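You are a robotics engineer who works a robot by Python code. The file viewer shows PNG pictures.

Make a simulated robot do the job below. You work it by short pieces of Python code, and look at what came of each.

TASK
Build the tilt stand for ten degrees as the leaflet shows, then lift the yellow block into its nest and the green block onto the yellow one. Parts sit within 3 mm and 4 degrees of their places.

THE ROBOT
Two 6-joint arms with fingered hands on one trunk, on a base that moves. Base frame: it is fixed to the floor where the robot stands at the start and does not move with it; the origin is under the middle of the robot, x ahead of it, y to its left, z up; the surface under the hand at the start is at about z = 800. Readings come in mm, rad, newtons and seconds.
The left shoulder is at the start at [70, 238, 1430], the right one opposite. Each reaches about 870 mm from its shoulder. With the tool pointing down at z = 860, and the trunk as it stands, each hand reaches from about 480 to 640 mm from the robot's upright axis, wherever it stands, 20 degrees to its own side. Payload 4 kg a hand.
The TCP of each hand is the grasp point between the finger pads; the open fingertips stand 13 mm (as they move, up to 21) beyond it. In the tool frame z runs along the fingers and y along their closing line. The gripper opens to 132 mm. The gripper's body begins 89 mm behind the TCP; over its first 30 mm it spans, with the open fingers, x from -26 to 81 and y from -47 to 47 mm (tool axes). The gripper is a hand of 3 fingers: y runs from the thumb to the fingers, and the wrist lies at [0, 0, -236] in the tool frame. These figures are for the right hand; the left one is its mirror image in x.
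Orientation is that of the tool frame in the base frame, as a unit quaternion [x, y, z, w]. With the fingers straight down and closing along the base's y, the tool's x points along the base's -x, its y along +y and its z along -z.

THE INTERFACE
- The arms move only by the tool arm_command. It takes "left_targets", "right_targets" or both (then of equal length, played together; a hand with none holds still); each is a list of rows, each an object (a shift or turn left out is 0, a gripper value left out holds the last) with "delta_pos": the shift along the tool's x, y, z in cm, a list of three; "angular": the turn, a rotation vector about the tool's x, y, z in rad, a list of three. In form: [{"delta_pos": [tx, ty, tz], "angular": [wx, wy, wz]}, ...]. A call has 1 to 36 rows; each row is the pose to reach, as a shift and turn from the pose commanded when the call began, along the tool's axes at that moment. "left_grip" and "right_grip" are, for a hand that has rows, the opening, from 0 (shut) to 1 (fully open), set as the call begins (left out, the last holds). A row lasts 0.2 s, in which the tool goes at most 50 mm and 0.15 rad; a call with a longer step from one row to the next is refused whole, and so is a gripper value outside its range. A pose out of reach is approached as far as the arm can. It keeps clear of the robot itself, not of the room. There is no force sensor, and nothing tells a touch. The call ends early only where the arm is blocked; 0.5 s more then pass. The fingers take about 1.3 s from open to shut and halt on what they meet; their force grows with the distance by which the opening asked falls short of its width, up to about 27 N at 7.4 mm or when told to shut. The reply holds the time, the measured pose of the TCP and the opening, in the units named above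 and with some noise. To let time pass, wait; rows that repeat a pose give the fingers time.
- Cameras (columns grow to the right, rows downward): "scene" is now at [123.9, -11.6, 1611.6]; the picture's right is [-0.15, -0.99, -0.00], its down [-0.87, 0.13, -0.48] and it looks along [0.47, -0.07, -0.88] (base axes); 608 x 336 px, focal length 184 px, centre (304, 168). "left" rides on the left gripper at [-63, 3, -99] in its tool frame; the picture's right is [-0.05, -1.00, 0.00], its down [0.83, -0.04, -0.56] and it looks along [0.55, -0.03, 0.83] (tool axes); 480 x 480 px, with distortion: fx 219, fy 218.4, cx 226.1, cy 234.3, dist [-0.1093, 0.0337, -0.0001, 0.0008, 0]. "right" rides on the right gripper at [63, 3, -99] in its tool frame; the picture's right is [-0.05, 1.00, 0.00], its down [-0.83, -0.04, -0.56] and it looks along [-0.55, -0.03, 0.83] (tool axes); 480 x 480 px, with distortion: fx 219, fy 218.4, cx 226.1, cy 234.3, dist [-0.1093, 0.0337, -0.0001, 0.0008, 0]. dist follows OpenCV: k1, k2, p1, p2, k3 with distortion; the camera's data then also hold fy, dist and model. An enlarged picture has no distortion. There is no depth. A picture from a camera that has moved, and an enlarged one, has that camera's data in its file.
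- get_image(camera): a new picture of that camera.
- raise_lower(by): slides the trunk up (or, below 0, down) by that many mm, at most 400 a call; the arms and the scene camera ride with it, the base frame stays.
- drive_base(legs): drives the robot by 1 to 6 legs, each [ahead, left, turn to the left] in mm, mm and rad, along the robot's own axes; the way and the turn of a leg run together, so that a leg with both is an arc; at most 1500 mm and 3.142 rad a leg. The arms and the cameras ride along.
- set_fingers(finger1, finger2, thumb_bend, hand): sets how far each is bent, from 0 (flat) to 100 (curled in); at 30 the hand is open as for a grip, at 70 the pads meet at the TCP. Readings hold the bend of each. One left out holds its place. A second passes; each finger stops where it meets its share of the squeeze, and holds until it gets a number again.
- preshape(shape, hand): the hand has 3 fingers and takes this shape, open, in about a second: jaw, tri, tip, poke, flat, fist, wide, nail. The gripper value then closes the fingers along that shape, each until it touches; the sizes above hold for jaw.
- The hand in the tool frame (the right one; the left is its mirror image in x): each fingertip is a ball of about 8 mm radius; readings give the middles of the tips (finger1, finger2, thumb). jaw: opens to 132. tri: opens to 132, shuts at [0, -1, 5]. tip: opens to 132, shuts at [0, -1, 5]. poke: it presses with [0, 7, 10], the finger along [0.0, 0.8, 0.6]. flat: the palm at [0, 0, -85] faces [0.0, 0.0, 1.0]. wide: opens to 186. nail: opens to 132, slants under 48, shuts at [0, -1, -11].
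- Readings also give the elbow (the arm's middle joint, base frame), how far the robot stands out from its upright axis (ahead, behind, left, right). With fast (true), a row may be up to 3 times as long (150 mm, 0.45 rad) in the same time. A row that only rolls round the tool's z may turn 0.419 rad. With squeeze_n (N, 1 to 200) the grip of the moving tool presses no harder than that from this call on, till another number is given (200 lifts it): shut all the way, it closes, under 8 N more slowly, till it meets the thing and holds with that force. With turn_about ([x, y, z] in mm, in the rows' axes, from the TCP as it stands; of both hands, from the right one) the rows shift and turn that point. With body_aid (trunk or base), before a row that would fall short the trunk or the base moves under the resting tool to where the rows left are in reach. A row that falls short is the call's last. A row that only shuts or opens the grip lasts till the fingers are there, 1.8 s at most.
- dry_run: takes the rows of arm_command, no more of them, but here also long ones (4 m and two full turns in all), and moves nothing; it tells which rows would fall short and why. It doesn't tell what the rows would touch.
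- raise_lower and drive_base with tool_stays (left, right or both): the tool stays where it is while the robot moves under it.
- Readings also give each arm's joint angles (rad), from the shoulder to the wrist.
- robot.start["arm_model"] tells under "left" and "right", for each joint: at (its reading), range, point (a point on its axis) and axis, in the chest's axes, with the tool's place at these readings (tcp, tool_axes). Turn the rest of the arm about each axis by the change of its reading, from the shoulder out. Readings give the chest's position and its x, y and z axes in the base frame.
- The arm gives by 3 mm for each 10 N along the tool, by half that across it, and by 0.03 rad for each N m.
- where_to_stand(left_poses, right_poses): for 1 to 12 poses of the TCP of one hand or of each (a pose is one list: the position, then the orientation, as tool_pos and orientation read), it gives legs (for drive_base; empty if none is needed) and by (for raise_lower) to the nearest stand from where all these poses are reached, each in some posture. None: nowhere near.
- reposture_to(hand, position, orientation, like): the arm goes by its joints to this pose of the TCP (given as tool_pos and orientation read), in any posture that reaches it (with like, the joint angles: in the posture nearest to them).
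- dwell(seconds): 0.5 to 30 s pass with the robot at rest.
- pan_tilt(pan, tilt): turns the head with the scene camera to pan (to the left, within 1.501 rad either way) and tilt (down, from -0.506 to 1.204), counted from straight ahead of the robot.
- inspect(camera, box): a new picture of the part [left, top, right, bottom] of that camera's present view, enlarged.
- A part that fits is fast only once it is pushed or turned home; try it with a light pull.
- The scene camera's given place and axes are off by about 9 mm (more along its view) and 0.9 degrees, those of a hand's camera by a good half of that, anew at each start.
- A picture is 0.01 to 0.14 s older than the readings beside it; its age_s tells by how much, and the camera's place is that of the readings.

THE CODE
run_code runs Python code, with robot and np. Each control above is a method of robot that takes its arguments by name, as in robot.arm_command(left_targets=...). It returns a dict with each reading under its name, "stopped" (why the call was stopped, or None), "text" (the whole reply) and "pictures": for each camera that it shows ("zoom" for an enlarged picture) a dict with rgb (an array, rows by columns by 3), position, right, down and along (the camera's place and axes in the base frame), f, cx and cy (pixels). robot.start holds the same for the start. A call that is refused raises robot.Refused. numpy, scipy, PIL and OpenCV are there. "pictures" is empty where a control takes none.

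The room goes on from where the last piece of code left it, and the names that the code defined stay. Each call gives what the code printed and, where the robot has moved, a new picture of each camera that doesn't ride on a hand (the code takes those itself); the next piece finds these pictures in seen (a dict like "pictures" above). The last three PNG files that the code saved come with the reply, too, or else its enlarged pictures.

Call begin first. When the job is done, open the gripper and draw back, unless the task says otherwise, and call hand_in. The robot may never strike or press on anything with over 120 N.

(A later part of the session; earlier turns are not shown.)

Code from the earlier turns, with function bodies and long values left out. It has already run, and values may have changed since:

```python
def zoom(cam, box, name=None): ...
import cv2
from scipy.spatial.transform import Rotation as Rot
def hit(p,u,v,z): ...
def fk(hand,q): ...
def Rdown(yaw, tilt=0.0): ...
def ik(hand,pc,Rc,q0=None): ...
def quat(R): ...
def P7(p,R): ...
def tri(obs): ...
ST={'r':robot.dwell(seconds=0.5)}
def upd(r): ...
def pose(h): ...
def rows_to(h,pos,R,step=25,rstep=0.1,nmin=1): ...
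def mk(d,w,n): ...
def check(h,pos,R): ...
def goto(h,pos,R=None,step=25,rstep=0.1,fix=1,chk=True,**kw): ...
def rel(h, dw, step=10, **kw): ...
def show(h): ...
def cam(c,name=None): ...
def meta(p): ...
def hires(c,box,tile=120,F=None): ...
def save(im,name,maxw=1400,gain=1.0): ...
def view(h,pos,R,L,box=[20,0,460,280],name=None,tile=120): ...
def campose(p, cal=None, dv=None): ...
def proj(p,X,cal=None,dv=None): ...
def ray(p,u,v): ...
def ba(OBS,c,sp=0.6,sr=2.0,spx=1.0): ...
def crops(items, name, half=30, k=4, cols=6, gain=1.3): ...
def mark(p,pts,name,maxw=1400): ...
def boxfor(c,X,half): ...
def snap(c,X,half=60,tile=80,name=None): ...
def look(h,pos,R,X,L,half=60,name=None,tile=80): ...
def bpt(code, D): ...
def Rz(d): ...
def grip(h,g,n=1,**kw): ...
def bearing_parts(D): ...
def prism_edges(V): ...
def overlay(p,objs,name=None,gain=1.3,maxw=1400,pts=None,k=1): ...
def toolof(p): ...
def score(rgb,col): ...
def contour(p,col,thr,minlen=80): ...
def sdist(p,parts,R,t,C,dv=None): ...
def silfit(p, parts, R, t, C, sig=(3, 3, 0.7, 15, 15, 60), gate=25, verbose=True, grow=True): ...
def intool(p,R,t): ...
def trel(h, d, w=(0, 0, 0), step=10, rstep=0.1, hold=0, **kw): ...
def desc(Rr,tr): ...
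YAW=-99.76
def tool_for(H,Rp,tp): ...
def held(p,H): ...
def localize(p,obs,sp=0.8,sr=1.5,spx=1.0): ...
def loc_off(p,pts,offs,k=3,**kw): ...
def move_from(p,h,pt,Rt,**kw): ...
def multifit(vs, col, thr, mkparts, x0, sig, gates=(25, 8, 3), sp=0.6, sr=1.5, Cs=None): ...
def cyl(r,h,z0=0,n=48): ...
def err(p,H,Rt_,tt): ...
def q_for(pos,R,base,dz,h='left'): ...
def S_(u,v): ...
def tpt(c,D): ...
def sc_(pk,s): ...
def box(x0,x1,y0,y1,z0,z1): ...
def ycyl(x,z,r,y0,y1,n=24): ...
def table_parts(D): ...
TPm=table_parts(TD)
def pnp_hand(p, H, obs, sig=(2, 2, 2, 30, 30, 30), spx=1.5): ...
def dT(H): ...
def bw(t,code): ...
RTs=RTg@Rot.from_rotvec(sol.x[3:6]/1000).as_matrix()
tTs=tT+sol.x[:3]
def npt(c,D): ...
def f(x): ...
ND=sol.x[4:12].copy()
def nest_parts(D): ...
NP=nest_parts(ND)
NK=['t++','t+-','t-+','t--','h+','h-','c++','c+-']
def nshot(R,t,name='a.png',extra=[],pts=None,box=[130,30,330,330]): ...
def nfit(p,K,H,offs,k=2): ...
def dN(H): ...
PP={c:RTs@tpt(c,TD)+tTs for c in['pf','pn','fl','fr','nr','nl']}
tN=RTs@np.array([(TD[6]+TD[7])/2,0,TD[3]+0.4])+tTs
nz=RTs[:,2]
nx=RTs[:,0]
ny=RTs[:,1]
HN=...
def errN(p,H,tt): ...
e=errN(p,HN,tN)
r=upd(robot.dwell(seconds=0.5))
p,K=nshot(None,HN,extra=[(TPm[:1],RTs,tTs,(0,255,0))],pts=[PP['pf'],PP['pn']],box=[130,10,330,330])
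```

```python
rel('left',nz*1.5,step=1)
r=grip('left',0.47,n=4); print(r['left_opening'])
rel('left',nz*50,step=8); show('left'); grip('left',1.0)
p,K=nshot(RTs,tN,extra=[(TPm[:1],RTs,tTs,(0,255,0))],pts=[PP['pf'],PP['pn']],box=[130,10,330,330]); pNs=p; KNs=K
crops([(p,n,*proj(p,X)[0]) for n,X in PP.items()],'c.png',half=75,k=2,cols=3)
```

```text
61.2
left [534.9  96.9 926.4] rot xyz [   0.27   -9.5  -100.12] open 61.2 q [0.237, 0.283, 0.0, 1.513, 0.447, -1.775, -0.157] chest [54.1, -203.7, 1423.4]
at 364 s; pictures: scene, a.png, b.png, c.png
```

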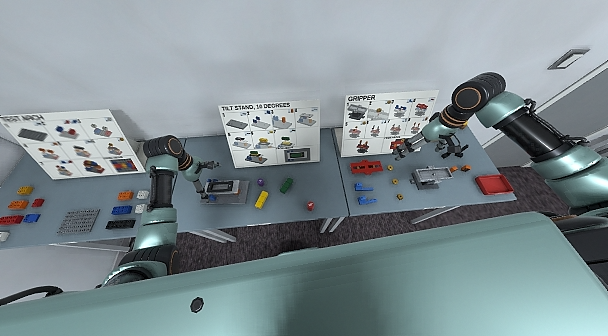

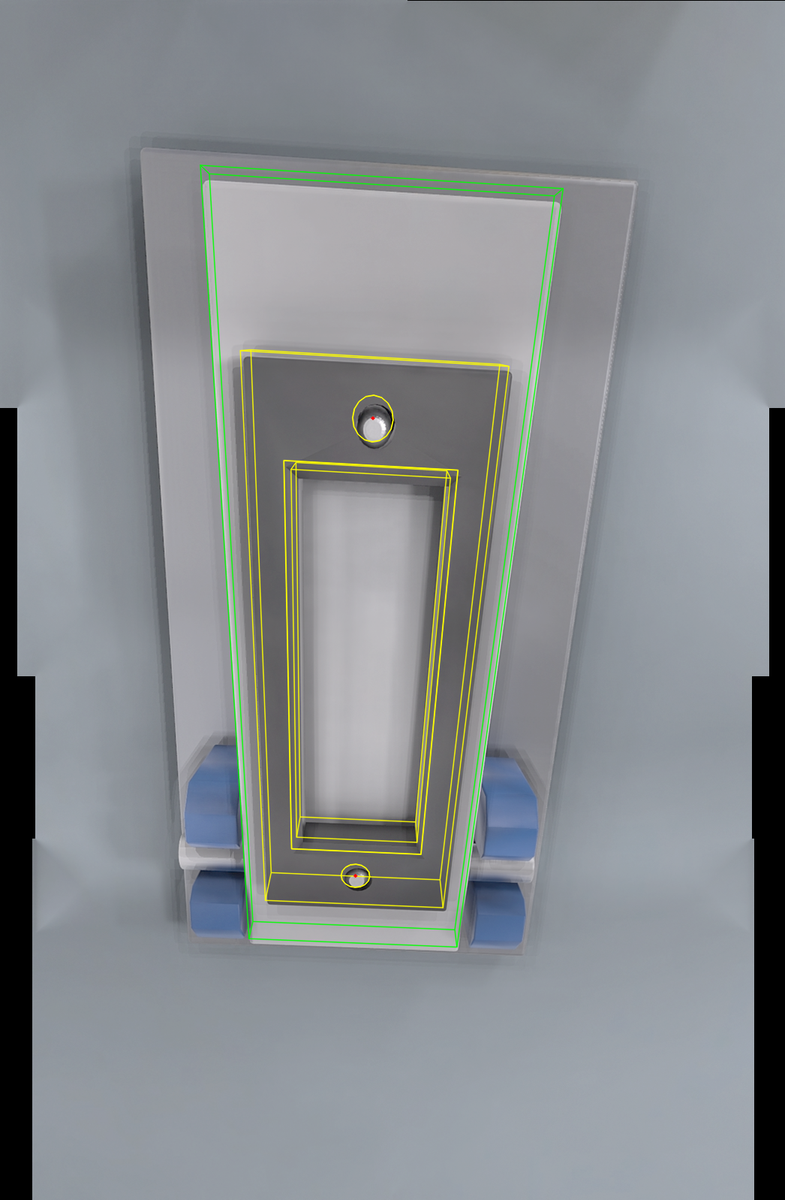

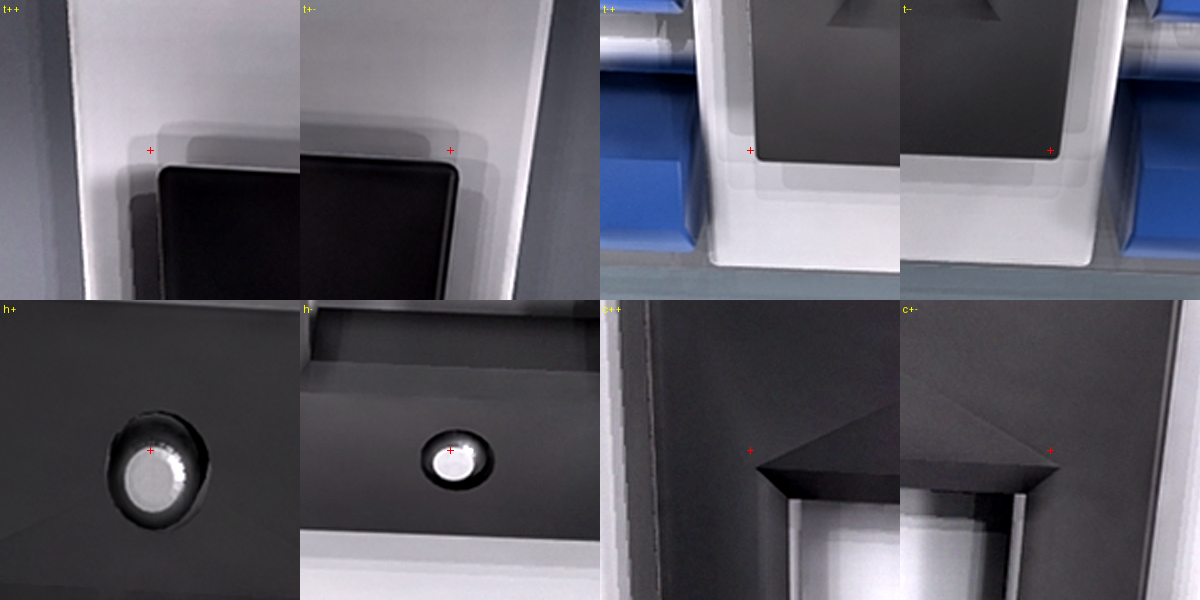

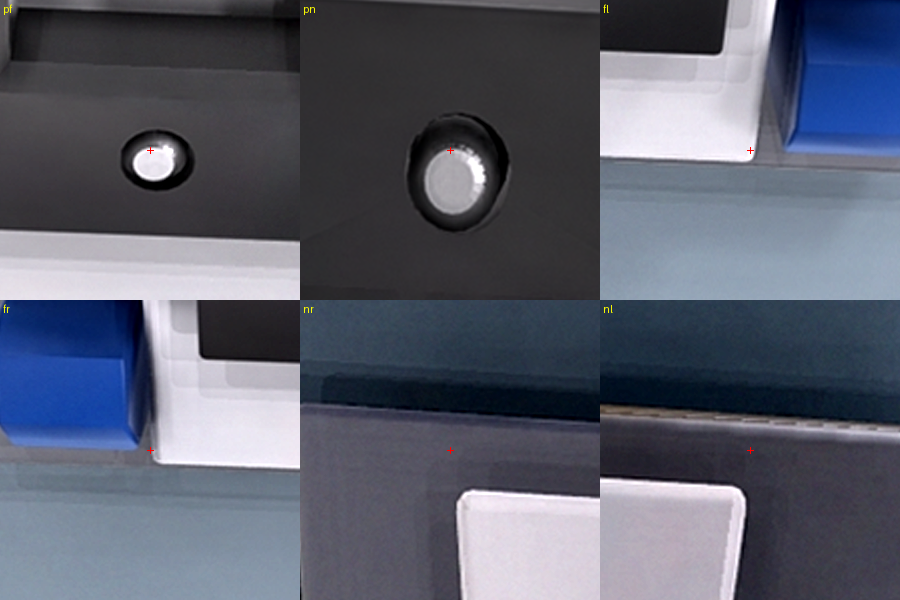

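```python
goto('left',[520,70,950],Rdown(YAW),fix=0,step=15)
upd(robot.drive_base(legs=[[-15,-130,0]])); print(ST['r']['robot x, y, heading']); show('left')
V7=[]; XY=[462,-82,813]
look('left',[470,-70,920],Rdown(-100),XY,V7,half=100,tile=100,name='a.png')
look('left',[440,-75,915],Rdown(-190),XY,V7,half=100,tile=100,name='b.png')
look('left',[485,-85,925],Rdown(-10),XY,V7,half=100,tile=100,name='c.png')
print([v['rgb'].shape for v in V7])
```

```text
[32.9, -332.3, -0.004]
left [504.5 -61.7 950.8] rot xyz [  0.15   0.18 -99.82] open 132.0 q [0.182, 0.122, 0.0, 1.712, 0.126, -1.888, -0.148] chest [38.7, -335.6, 1423.2]
left [470.4 -71.  919.1] rot xyz [  0.15   0.18 -99.82] open 132.0 q [0.056, 0.094, 0.0, 1.766, 0.098, -1.819, -0.148] chest [39.0, -333.7, 1423.0]
left [439.4 -73.8 915.8] rot xyz [  0.38  -0.43 169.67] open 132.0 q [-0.031, 0.101, 0.0, 1.852, 0.113, -1.826, -1.712] chest [39.0, -333.8, 1423.0]
Traceback (most recent call last):
  File "code77", line 6, in <module>
    look('left',[485,-85,925],Rdown(-10),XY,V7,half=100,tile=100,name='c.png')
    ~~~~^^^^^^^^^^^^^^^^^^^^^^^^^^^^^^^^^^^^^^^^^^^^^^^^^^^^^^^^^^^^^^^^^^^^^^
  File "code17", line 15, in look
    goto(h,pos,R,fix=0); upd(robot.dwell(seconds=0.5)); show(h)
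    ~~~~^^^^^^^^^^^^^^^
  File "code8", line 33, in goto
    if not ok: raise RuntimeError(t)
               ^^^^^^^^^^^^^^^^^^^^^
RuntimeError: left hand would fall short: row 10, 11, 12, 13, 14, 15, 16, 17, 18, 19, 20, 21, 22, 23 (row 10: joint 6 at its end (1 is at the shoulder); short by 2.0 mm and 0.07 rad; another posture of the arm reaches the last pose; with body_aid the robot looks for a place from which the rows are in reach)
left fingertips at the last pose, as now bent (base frame): [[510.0, -14.0, 920.0], [487.0, -10.0, 920.0], [473.0, -159.0, 921.0]]
at 372 s; pictures: scene, a.png, b.png
```

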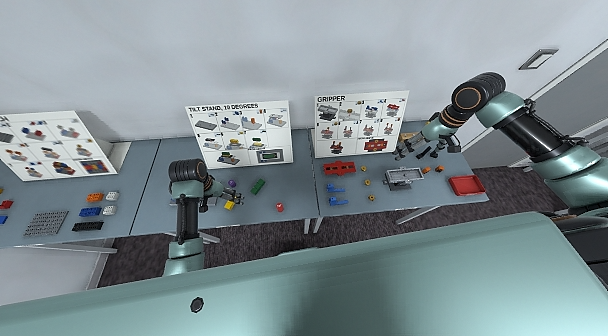

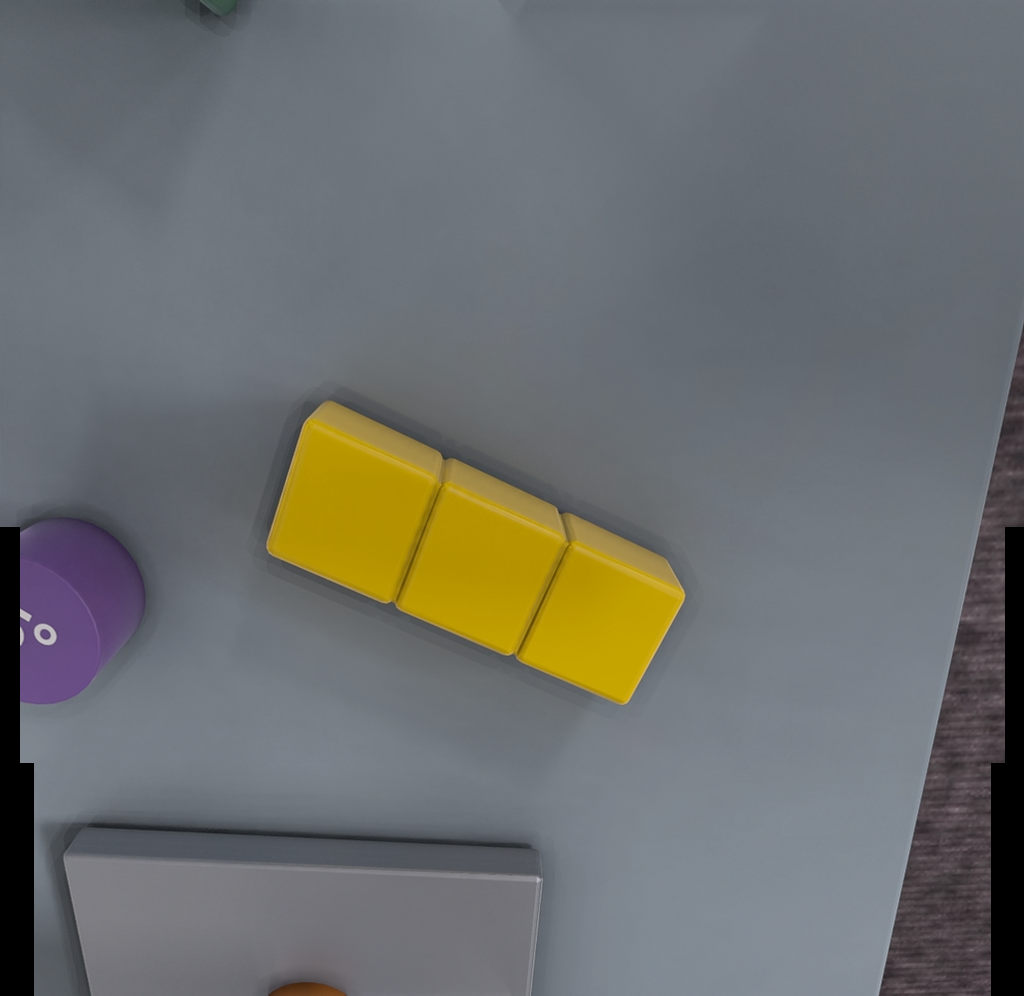

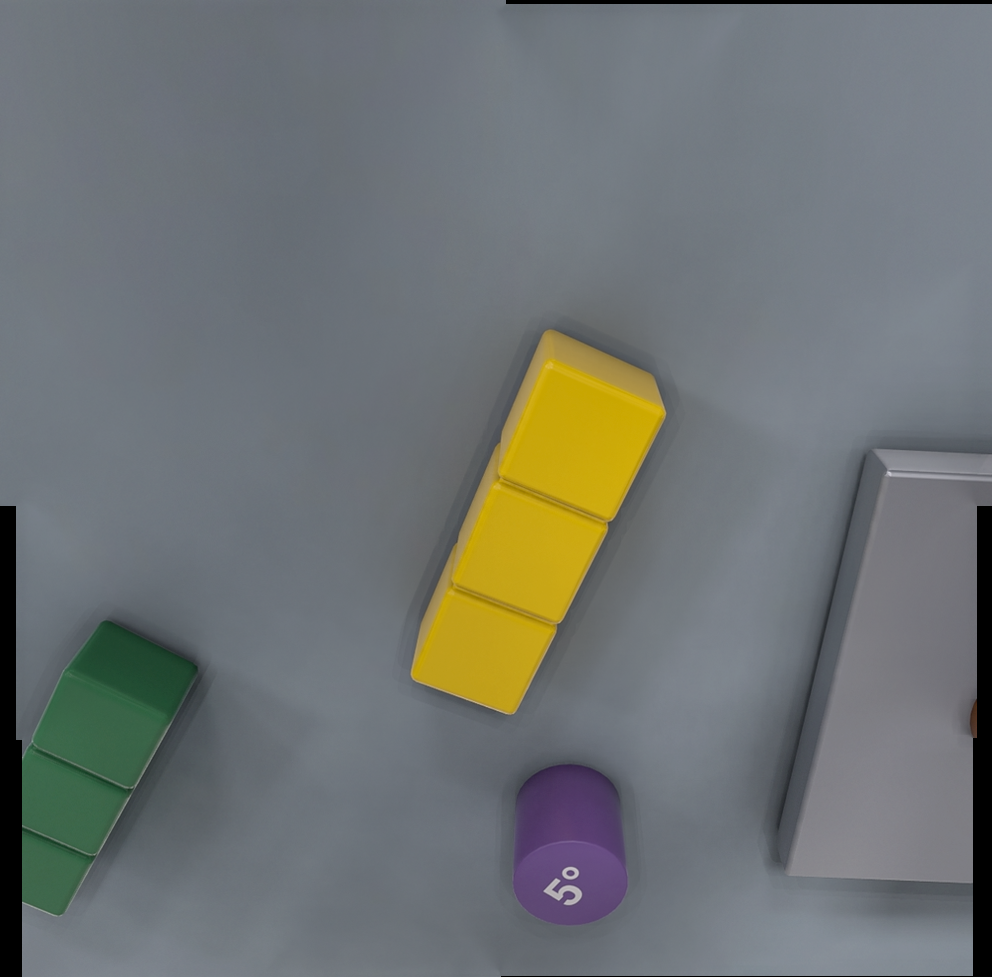

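```python
def blk(d): 
    L,W,H=d; b=0.9
    # box with its edges taken off a little
    return [np.array([[sx*(L/2-bx),sy*(W/2-by),H/2+sz*(H/2-bz)] for sx in(1,-1) for sy in(1,-1) for sz in(1,-1) for bx,by,bz in[(0,b,b),(b,0,b),(b,b,0)]])]
def blkbox(d): return [box(-d[0]/2,d[0]/2,-d[1]/2,d[1]/2,0,d[2])]
a=tri([(V7[0],287,486),(V7[1],463,697)]); b=tri([(V7[0],655,649),(V7[1],608,386)]); print(a,b)
c=(a[0]+b[0])/2; yw=np.degrees(np.arctan2(*(b[0]-a[0])[1::-1]))
YB=multifit(V7,'yellow',0.25,blk,[c[0],c[1],800.7,yw,75,25,25],[5,5,0.5,5,1.5,0.7,0.7])
YD=YB[4:]; YP=blk(YD); RY0=Rz(YB[3])
Rg=Rdown(YB[3]); grip('left',0.36)
gp=YB[:3]+[0,0,19.5+4.7]+Rg[:,1]*0.3
goto('left',[gp[0],gp[1],905],Rg,fix=0,step=15); goto('left',gp+[0,0,22],Rg,fix=0,step=12); upd(robot.dwell(seconds=0.5)); show('left')
p=hires('left',[140,70,320,310],100)
R1,t1=silfit(p,YP,RY0,YB[:3],contour(p,'yellow',0.25),sig=(3,3,0.7,2,2,30)); dN(intool(p,R1,t1))
overlay(p,[(blkbox(YD),R1,t1,(255,0,0))],'a.png')
```

```text
(array([501.27, -95.69, 823.01]), [0.31, 0.31]) (array([436.68, -58.39, 823.65]), [0.32, 0.32])
[468.89 -77.26 800.62 149.74  74.94  24.9   24.84] +- [0.5  0.48 0.48 0.11 0.3  0.15 0.45] 
 [[-0.04  0.24 -0.47  0.06 -0.07  0.29]
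 [ 0.04 -0.24  0.58 -0.24 -0.49 -0.39]] [(492, 580), (449, 449)] 14.4
left [467.5 -76.3 846.4] rot xyz [ -0.25   0.05 149.84] open 47.4 q [0.044, 0.063, 0.0, 1.552, 0.061, -1.59, -2.094] chest [39.2, -333.8, 1423.0]
 fit [ 1.07 -1.58 -0.12  0.53 -0.65 -0.57  1.1 ] +- [0.1  0.05 0.23 1.9  1.91 0.93 0.31] n 738 / 811 rms 0.64
[ 0.47  1.28 45.68] [-0.19 -0.11  0.14]
at 378 s; pictures: scene, a.png
```

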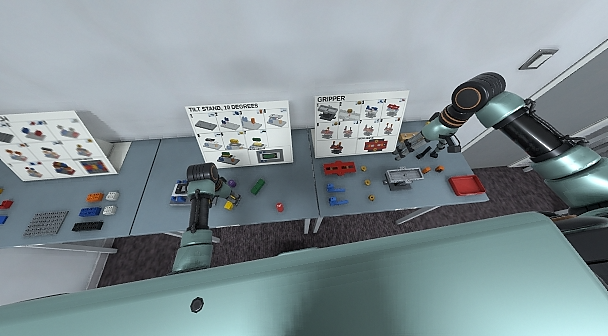

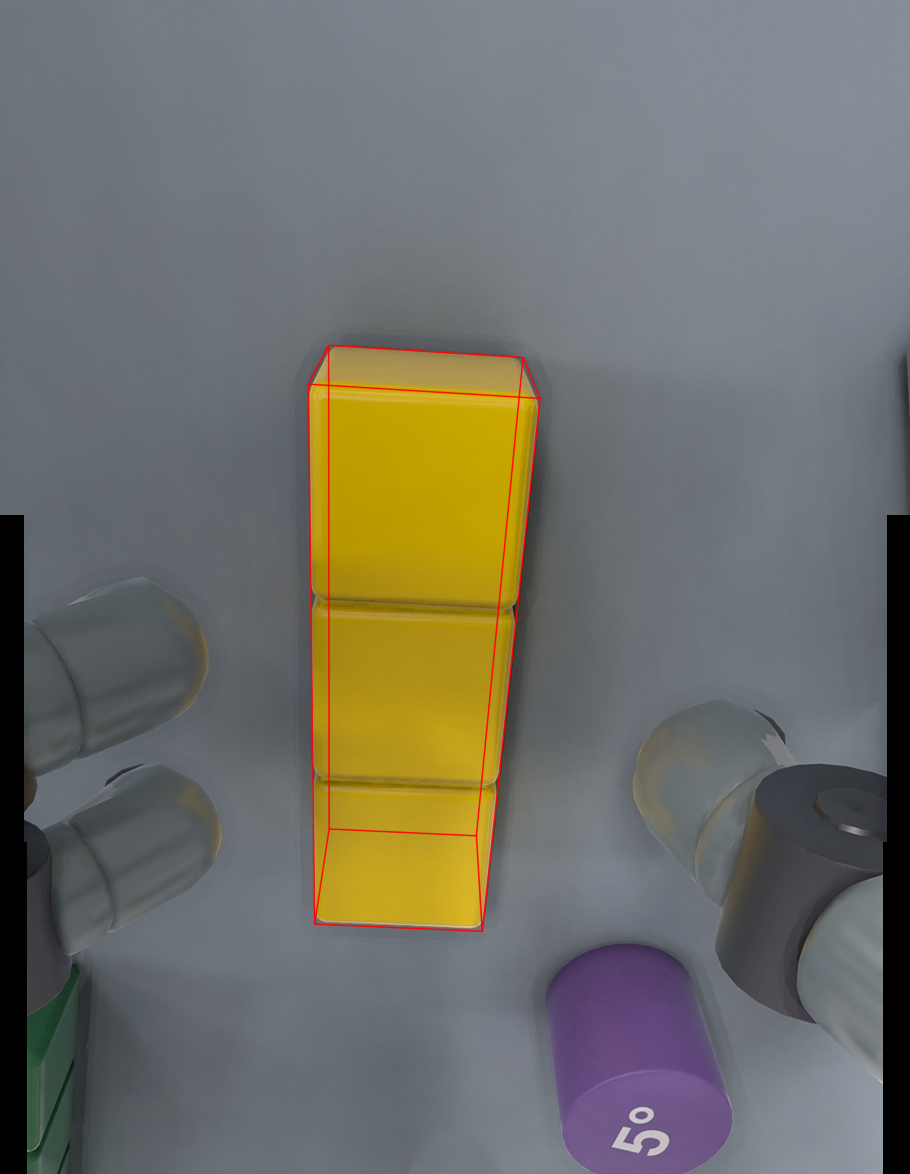

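```python
gp=t1+[0,0,19.5+4.7]+Rg[:,1]*0.3
move_from(p,'left',gp,R1@np.diag([-1.,1,-1]),step=5,hold=1); upd(robot.dwell(seconds=0.5)); show('left')
r=grip('left',0.0,squeeze_n=14); r=upd(robot.dwell(seconds=0.7)); print(r['left_opening'],r['left_fingertips']); show('left')
trel('left',[0,0,-12],step=3); r=upd(robot.dwell(seconds=1.5)); print(r['left_opening'],r['left_fingertips']); show('left')
HY=(np.diag([-1.,1,-1]),np.array([0,-0.3,24.2]))
p=hires('left',[140,90,320,330],100)
R1,t1=silfit(p,YP,*held(p,HY),contour(p,'yellow',0.25),sig=(2,3,1,40,15,30),gate=40); HY=intool(p,R1,t1); dN(HY)
overlay(p,[(blkbox(YD),R1,t1,(255,0,0))],'a.png')
```

```text
move [ 0.5   1.52 21.48] [-0.19 -0.11  0.14]
left [467.5 -77.6 824. ] rot xyz [ -0.25   0.05 149.84] open 47.4 q [0.049, 0.052, 0.0, 1.478, 0.051, -1.522, -2.098] chest [39.2, -333.9, 1423.0]
20.8 [[-12.1, 18.0, 5.2], [11.8, 17.7, 5.4], [-0.4, -18.2, 3.0]]
left [467.5 -77.6 823.9] rot xyz [ -0.25   0.05 149.84] open 20.8 q [0.049, 0.052, 0.0, 1.477, 0.051, -1.522, -2.098] chest [39.2, -333.8, 1423.0]
20.8 [[-12.1, 18.0, 5.2], [11.8, 17.7, 5.4], [-0.4, -18.2, 3.0]]
left [468.3 -77.9 837. ] rot xyz [ -0.25   0.05 149.84] open 20.8 q [0.045, 0.054, 0.0, 1.518, 0.052, -1.562, -2.096] chest [39.2, -333.8, 1423.0]
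 fit [ 0.26 -0.42  1.32 -8.78  0.17 -2.2  -0.13] +- [0.12 0.1  0.25 4.69 4.25 0.8  0.41] n 796 / 1105 rms 0.82
[-0.26 -0.72 22.88] [0.5  0.01 0.13]
at 384 s; pictures: scene, a.png
```

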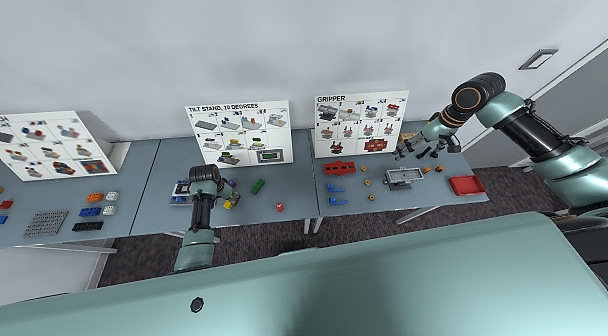

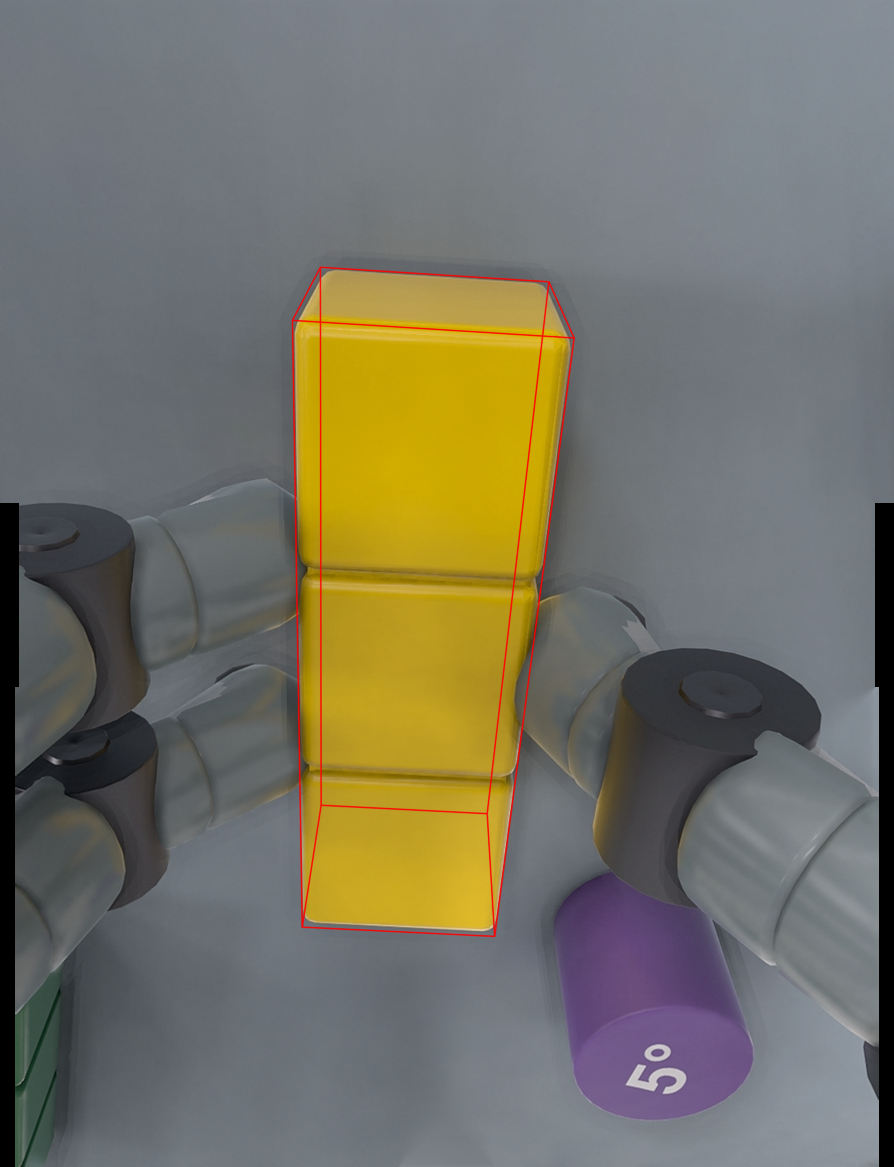

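```python
trel('left',[0,0,-100],step=15); show('left')
goto('left',[500,-70,938],Rdown(YAW),fix=0,step=15,rstep=0.08); show('left')
upd(robot.drive_base(legs=[[15,135,0]])); print(ST['r']['robot x, y, heading']); show('left')
pt,Rt=tool_for(HY,RTs,tN+nz*20); print(pt,Rot.from_matrix(Rt@Rdown(0).T).as_euler('xyz',degrees=True))
goto('left',pt+[0,0,20],Rt,fix=0,step=10,rstep=0.05); goto('left',pt,Rt,fix=0,step=8); upd(robot.dwell(seconds=0.5)); show('left')
KN={c:RTs@npt(c,ND)+tN for c in NK}
def yshot(H,col,parts,D,thr=0.25,extra=[]):
    p=hires('left',[130,20,330,330],100)
    R1,t1=silfit(p,parts,*held(p,H),contour(p,col,thr),sig=(1,1,0.7,30,15,30)); H=intool(p,R1,t1); dN(H)
    overlay(p,[(blkbox(D),R1,t1,(255,0,0)),(NP,RTs,tN,(0,255,255))]+extra,'a.png',gain=1.6,maxw=1200)
    crops([(p,n,*proj(p,X)[0]) for n,X in KN.items()],'b.png',half=75,k=2,cols=4)
    return p,H
p,HY=yshot(HY,'yellow',YP,YD); errN(p,HY,tN)
```

```text
left [468.6 -76.8 938.2] rot xyz [  0.28  -0.16 149.73] open 20.8 q [0.07, 0.082, 0.0, 1.812, 0.091, -1.885, -2.072] chest [39.1, -333.8, 1423.0]
left [501.6 -68.9 936.6] rot xyz [ -0.11   0.4  -99.57] open 20.7 q [0.164, 0.087, 0.0, 1.696, 0.086, -1.857, -0.15] chest [37.0, -335.1, 1423.0]
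[50.7, -198.7, 0.001]
left [515.4  65.  937.6] rot xyz [ -0.11   0.4  -99.49] open 20.7 q [0.164, 0.087, 0.0, 1.696, 0.086, -1.857, -0.152] chest [53.7, -200.3, 1423.8]
[536.23  92.78 905.74] [  0.47 -10.05 -99.52]
left [536.2  92.3 906.3] rot xyz [  0.6   -9.96 -99.66] open 20.7 q [0.232, 0.253, 0.0, 1.463, 0.424, -1.717, -0.168] chest [54.1, -200.4, 1423.4]
 fit [   1.87    0.61    3.15   56.8  -112.02   -4.91    0.53] +- [0.14 0.12 0.29 5.27 3.85 0.89 0.5 ] n 648 / 1110 rms 2.0
[-2.13 -0.09 19.74] [-2.78 -6.4   0.54]
 err in plate axes [ 2.54  0.68 24.03] [ 3.36 -6.34 -0.53]
at 396 s; pictures: scene, a.png, b.png
```

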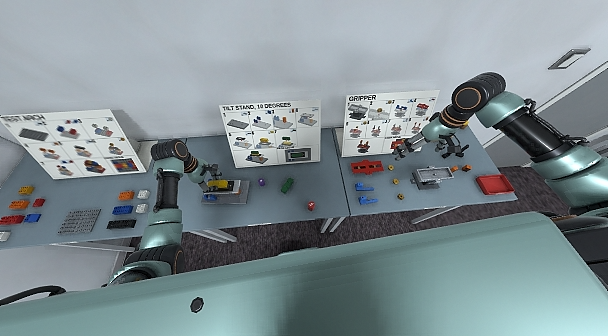

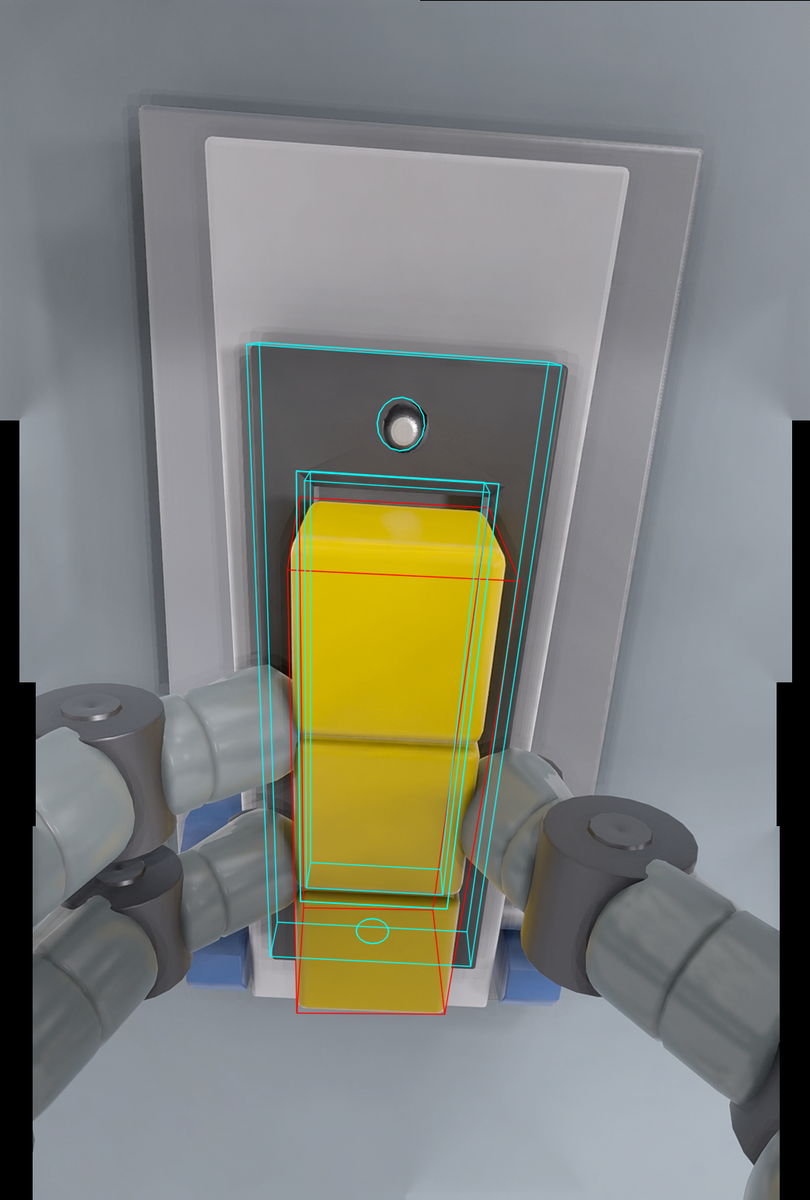

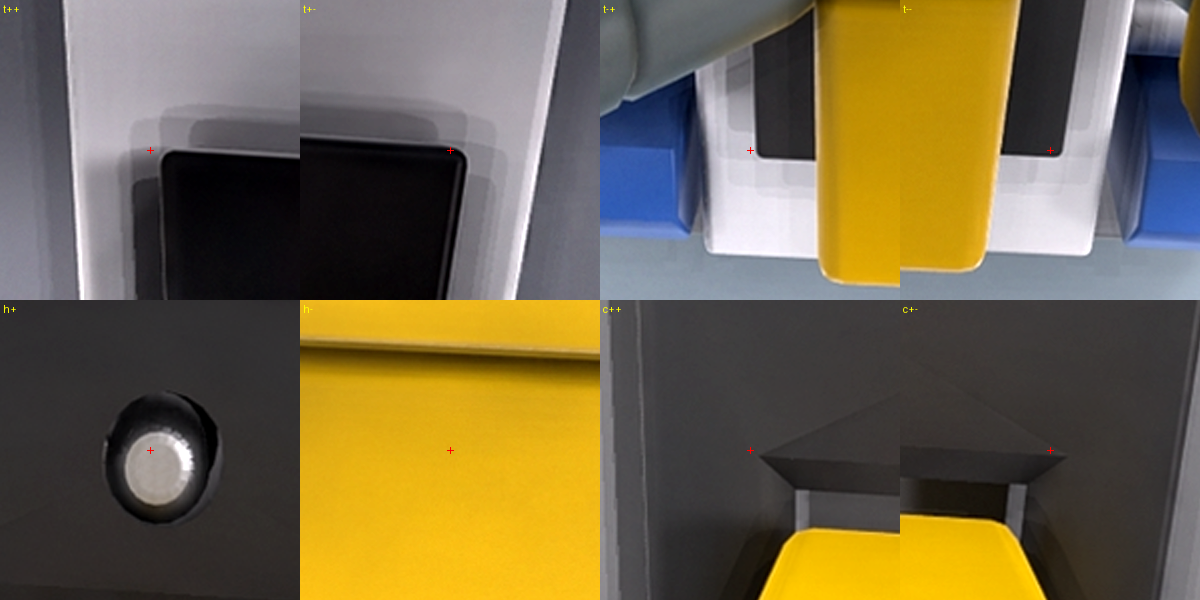

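```python
_score=score
def score(rgb,col):
    f=cv2.GaussianBlur(rgb.astype(np.float32),(0,0),1.0); R,G,B=f[...,0],f[...,1],f[...,2]
    if col=='yabs': return ((R+G)/2-B)/100
    if col=='gabs': return (G-(R+B)/2)/30
    return _score(rgb,col)
s=p['rgb'].shape[0]/1200
print([round(float(score(p['rgb'],'yabs')[int(v*s),int(u*s)]),2) for u,v in [(400,520),(400,640),(370,960),(510,560),(283,600),(520,800),(400,495)]])
HY=(Rot.from_euler('xyz',[0.5,0,0.13],degrees=True).as_matrix()@np.diag([-1.,1,-1]),np.array([-0.26,-0.72,22.9]))
loc_off(p,KN,{'t++':(10,3),'t+-':(17,0),'t-+':(7,6),'t--':(11,7),'h+':(13,8),'c++':(8,7),'c+-':(17,8)},k=2,spx=1.5)
R1,t1=silfit(p,YP,*held(p,HY),contour(p,'yabs',0.35),sig=(1,1,0.7,30,10,30),gate=12); HY=intool(p,R1,t1); dN(HY)
errN(p,HY,tN)
overlay(p,[(blkbox(YD),R1,t1,(255,0,0)),(NP,RTs,tN,(0,255,255))],'a.png',gain=1.6,maxw=1400)
```

```text
[1.35, 1.62, 1.03, 0.12, 0.05, 0.1, 0.02]
 dv [ 0.61 -0.42 -0.82  0.35 -0.48 -0.34] res [ 0.54  0.46 -0.58  1.91  0.44  1.01 -0.67  0.51 -0.06 -1.63  1.53 -0.82 -1.56 -1.35]
 fit [  0.51  -0.24   0.56   8.62 -13.04  -0.03  -1.37] +- [0.12 0.09 0.24 4.18 3.95 0.82 0.42] n 779 / 1089 rms 1.04
[-0.77 -0.96 22.34] [ 0.01 -0.75  0.13]
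 err in plate axes [ 1.28  0.57 20.58] [ 0.59 -0.66 -0.09]
at 396 s; pictures: a.png
```

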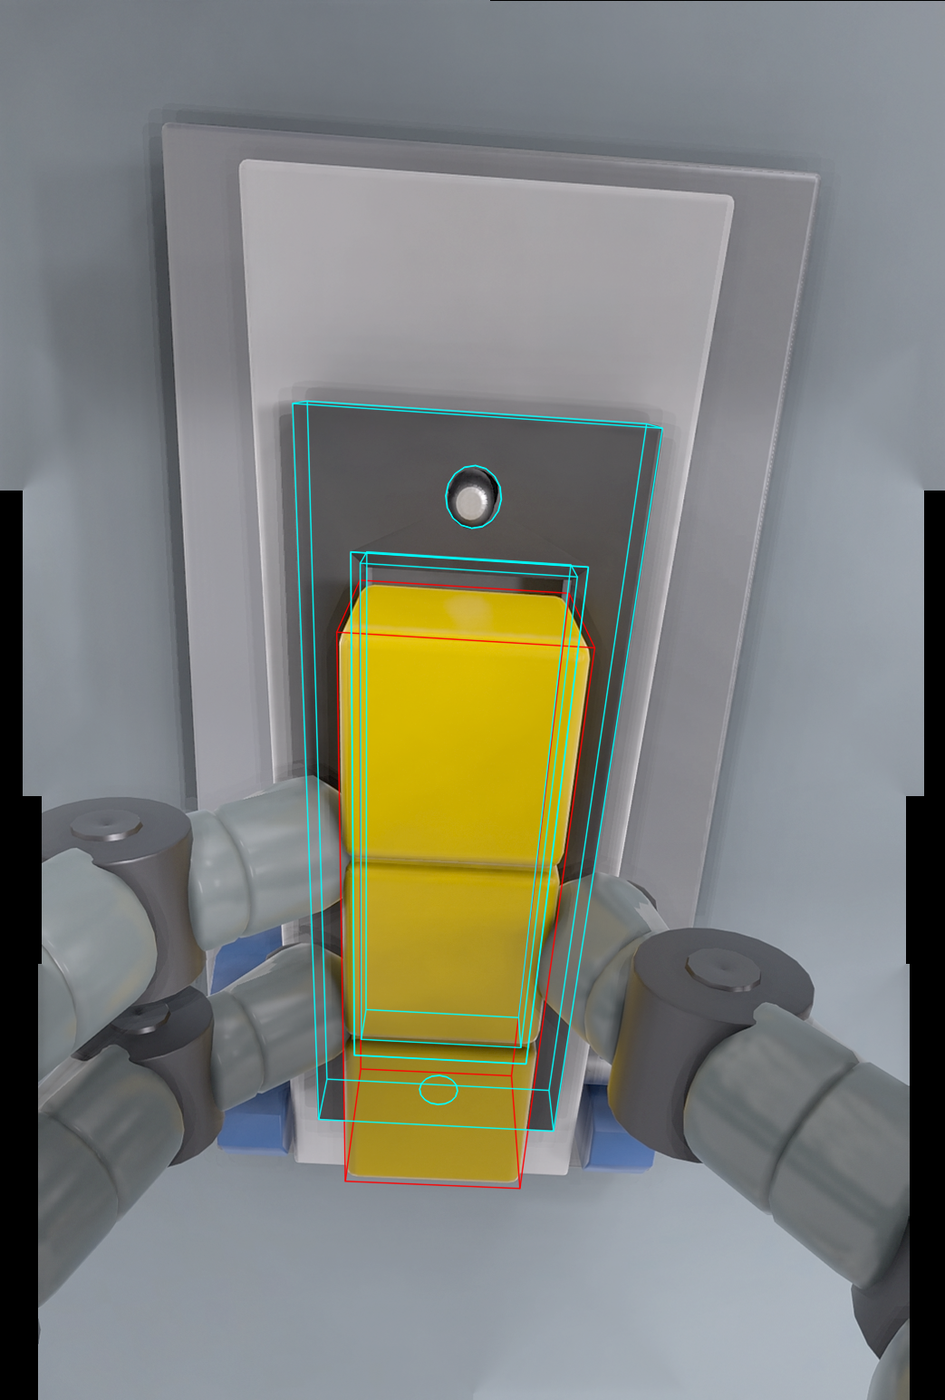

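```python
HY=(Rot.from_euler('xyz',[0.1,0,0.13],degrees=True).as_matrix()@np.diag([-1.,1,-1]),np.array([-0.45,-0.95,22.9]))
errN(p,HY,tN)
move_from(p,'left',*tool_for(HY,RTs,tN+nz*13.5),step=3,hold=1)
rel('left',-nz*6.5,step=1.3); r=upd(robot.dwell(seconds=0.5)); show('left'); print(r['left_fingertips'])
def yshot(H,col,parts,D,thr=0.35,extra=[],sig=(1,1,1,30,10,30)):
    p=hires('left',[130,20,330,330],100)
    R1,t1=silfit(p,parts,*held(p,H),contour(p,col,thr),sig=sig,gate=12); H=intool(p,R1,t1); dN(H)
    overlay(p,[(blkbox(D),R1,t1,(255,0,0))]+extra,'a.png',gain=1.6,maxw=1400)
    crops([(p,n,*proj(p,X)[0]) for n,X in KN.items()],'b.png',half=75,k=2,cols=4)
    return p,H
p,H=yshot(HY,'yabs',YP,YD); errN(p,HY,tN)
```

```text
err in plate axes [ 0.96  0.59 20.02] [ 0.5   0.08 -0.09]
 move [ 0.98 -0.45  6.52] [ 0.5  -0.08 -0.09]
left [535.8  90.4 893.2] rot xyz [  0.01  -9.93 -99.45] open 20.7 q [0.237, 0.241, 0.0, 1.417, 0.407, -1.691, -0.182] chest [54.1, -200.4, 1423.4]
[[-12.1, 18.0, 5.2], [11.8, 17.7, 5.4], [-0.4, -18.2, 3.0]]
 fit [ -0.15  -0.06   0.02  -0.81 -13.2   -0.01  -0.66] +- [0.12 0.1  0.25 4.49 4.13 0.84 0.43] n 773 / 1039 rms 1.17
[-0.3  -1.01 22.88] [ 0.15 -0.76  0.13]
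 err in plate axes [-0.65 -0.58  8.7 ] [-0.1   0.11  0.14]
at 399 s; pictures: scene, a.png, b.png
```

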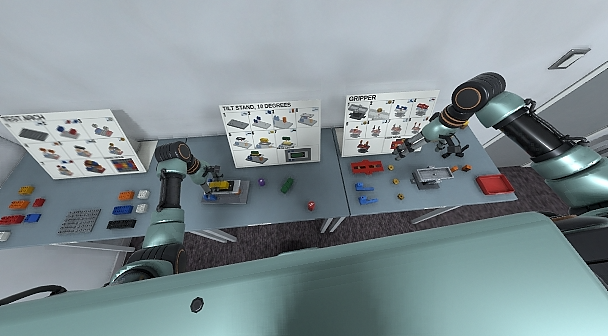

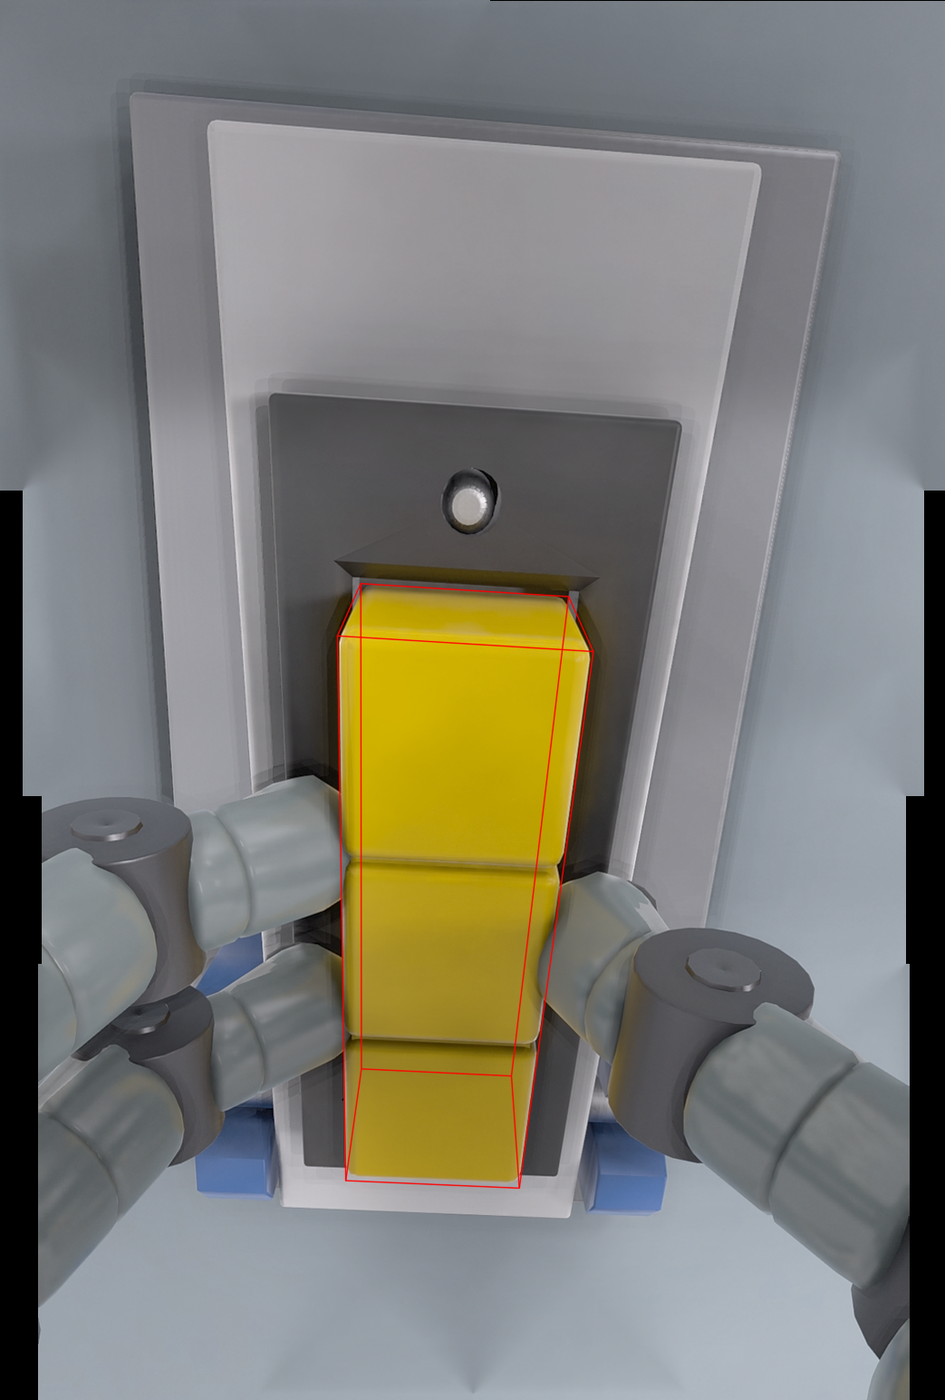

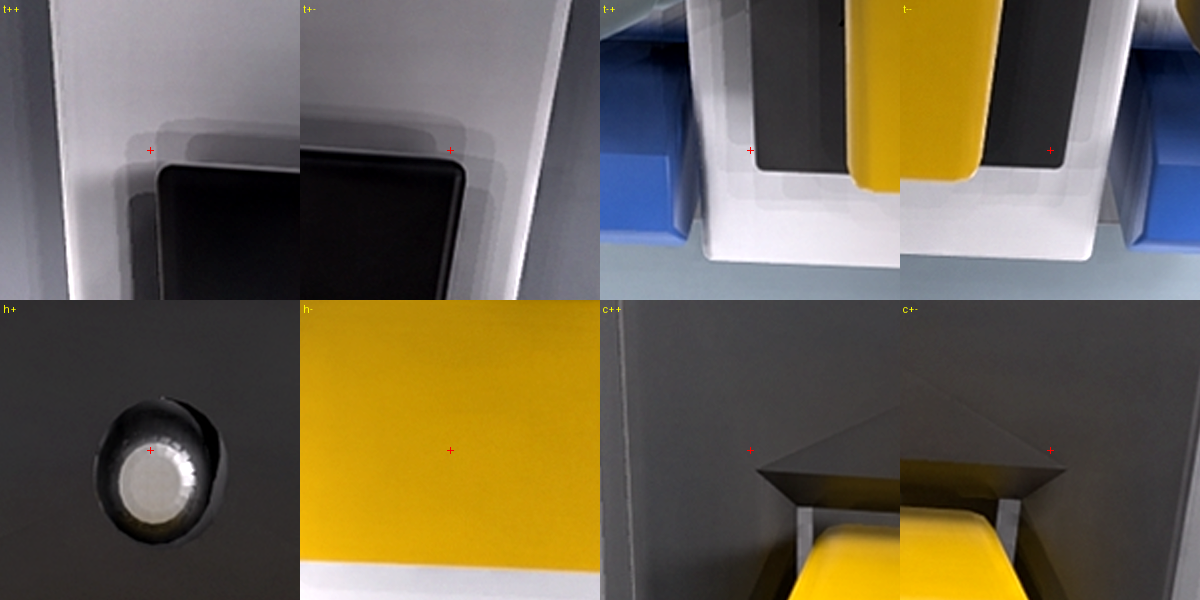

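```python
loc_off(p,KN,{'t++':(7,18),'t+-':(16,13),'t-+':(6,20),'t--':(13,19),'h+':(11,20),'c++':(6,20),'c+-':(18,20)},k=2,spx=1.5)
e=errN(p,HY,tN)
rel('left',-nz*(e[2]-2.2),step=1.2); r=upd(robot.dwell(seconds=0.5)); show('left'); print(r['left_fingertips'])
r=grip('left',0.33,n=4); print(r['left_opening'])
rel('left',nz*45,step=8); show('left'); grip('left',1.0)
V8=[]
p=hires('left',[130,20,330,330],100); V8.append(p)
overlay(p,[(blkbox(YD),RTs,tN,(255,0,0)),(NP[:1],RTs,tN,(0,255,255))],'a.png',gain=1.6,maxw=1400)
goto('left',[490,90,940],Rdown(-180,10),fix=0,step=15); upd(robot.dwell(seconds=0.5)); show('left')
p=hires('left',[70,120,390,360],100); V8.append(p)
overlay(p,[(blkbox(YD),RTs,tN,(255,0,0)),(NP[:1],RTs,tN,(0,255,255))],'b.png',gain=1.6,maxw=1400)
```

```text
dv [ 0.42 -0.94 -1.39 -0.21 -0.39 -1.2 ] res [ 0.45 -0.3   0.2   1.7   0.51  0.22 -1.41  0.48  0.33 -1.03  1.42 -0.54 -2.09 -0.85]
 err in plate axes [-0.05  0.1   7.17] [-0.09  0.1   0.07]
left [535.9  90.2 889.2] rot xyz [  0.01  -9.93 -99.45] open 20.7 q [0.239, 0.236, 0.0, 1.403, 0.401, -1.679, -0.187] chest [54.1, -200.4, 1423.4]
[[-12.1, 18.0, 5.2], [11.8, 17.7, 5.4], [-0.4, -18.2, 3.0]]
42.2
left [536.4  98.4 933.5] rot xyz [  0.01  -9.93 -99.45] open 42.3 q [0.25, 0.284, 0.0, 1.518, 0.457, -1.796, -0.141] chest [54.1, -200.2, 1423.4]
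left [491.9  91.6 941.4] rot xyz [   0.37    9.75 -179.74] open 132.1 q [-0.038, 0.229, 0.0, 1.913, 0.23, -1.693, -1.484] chest [53.1, -200.3, 1423.5]
at 410 s; pictures: scene, a.png, b.png
```

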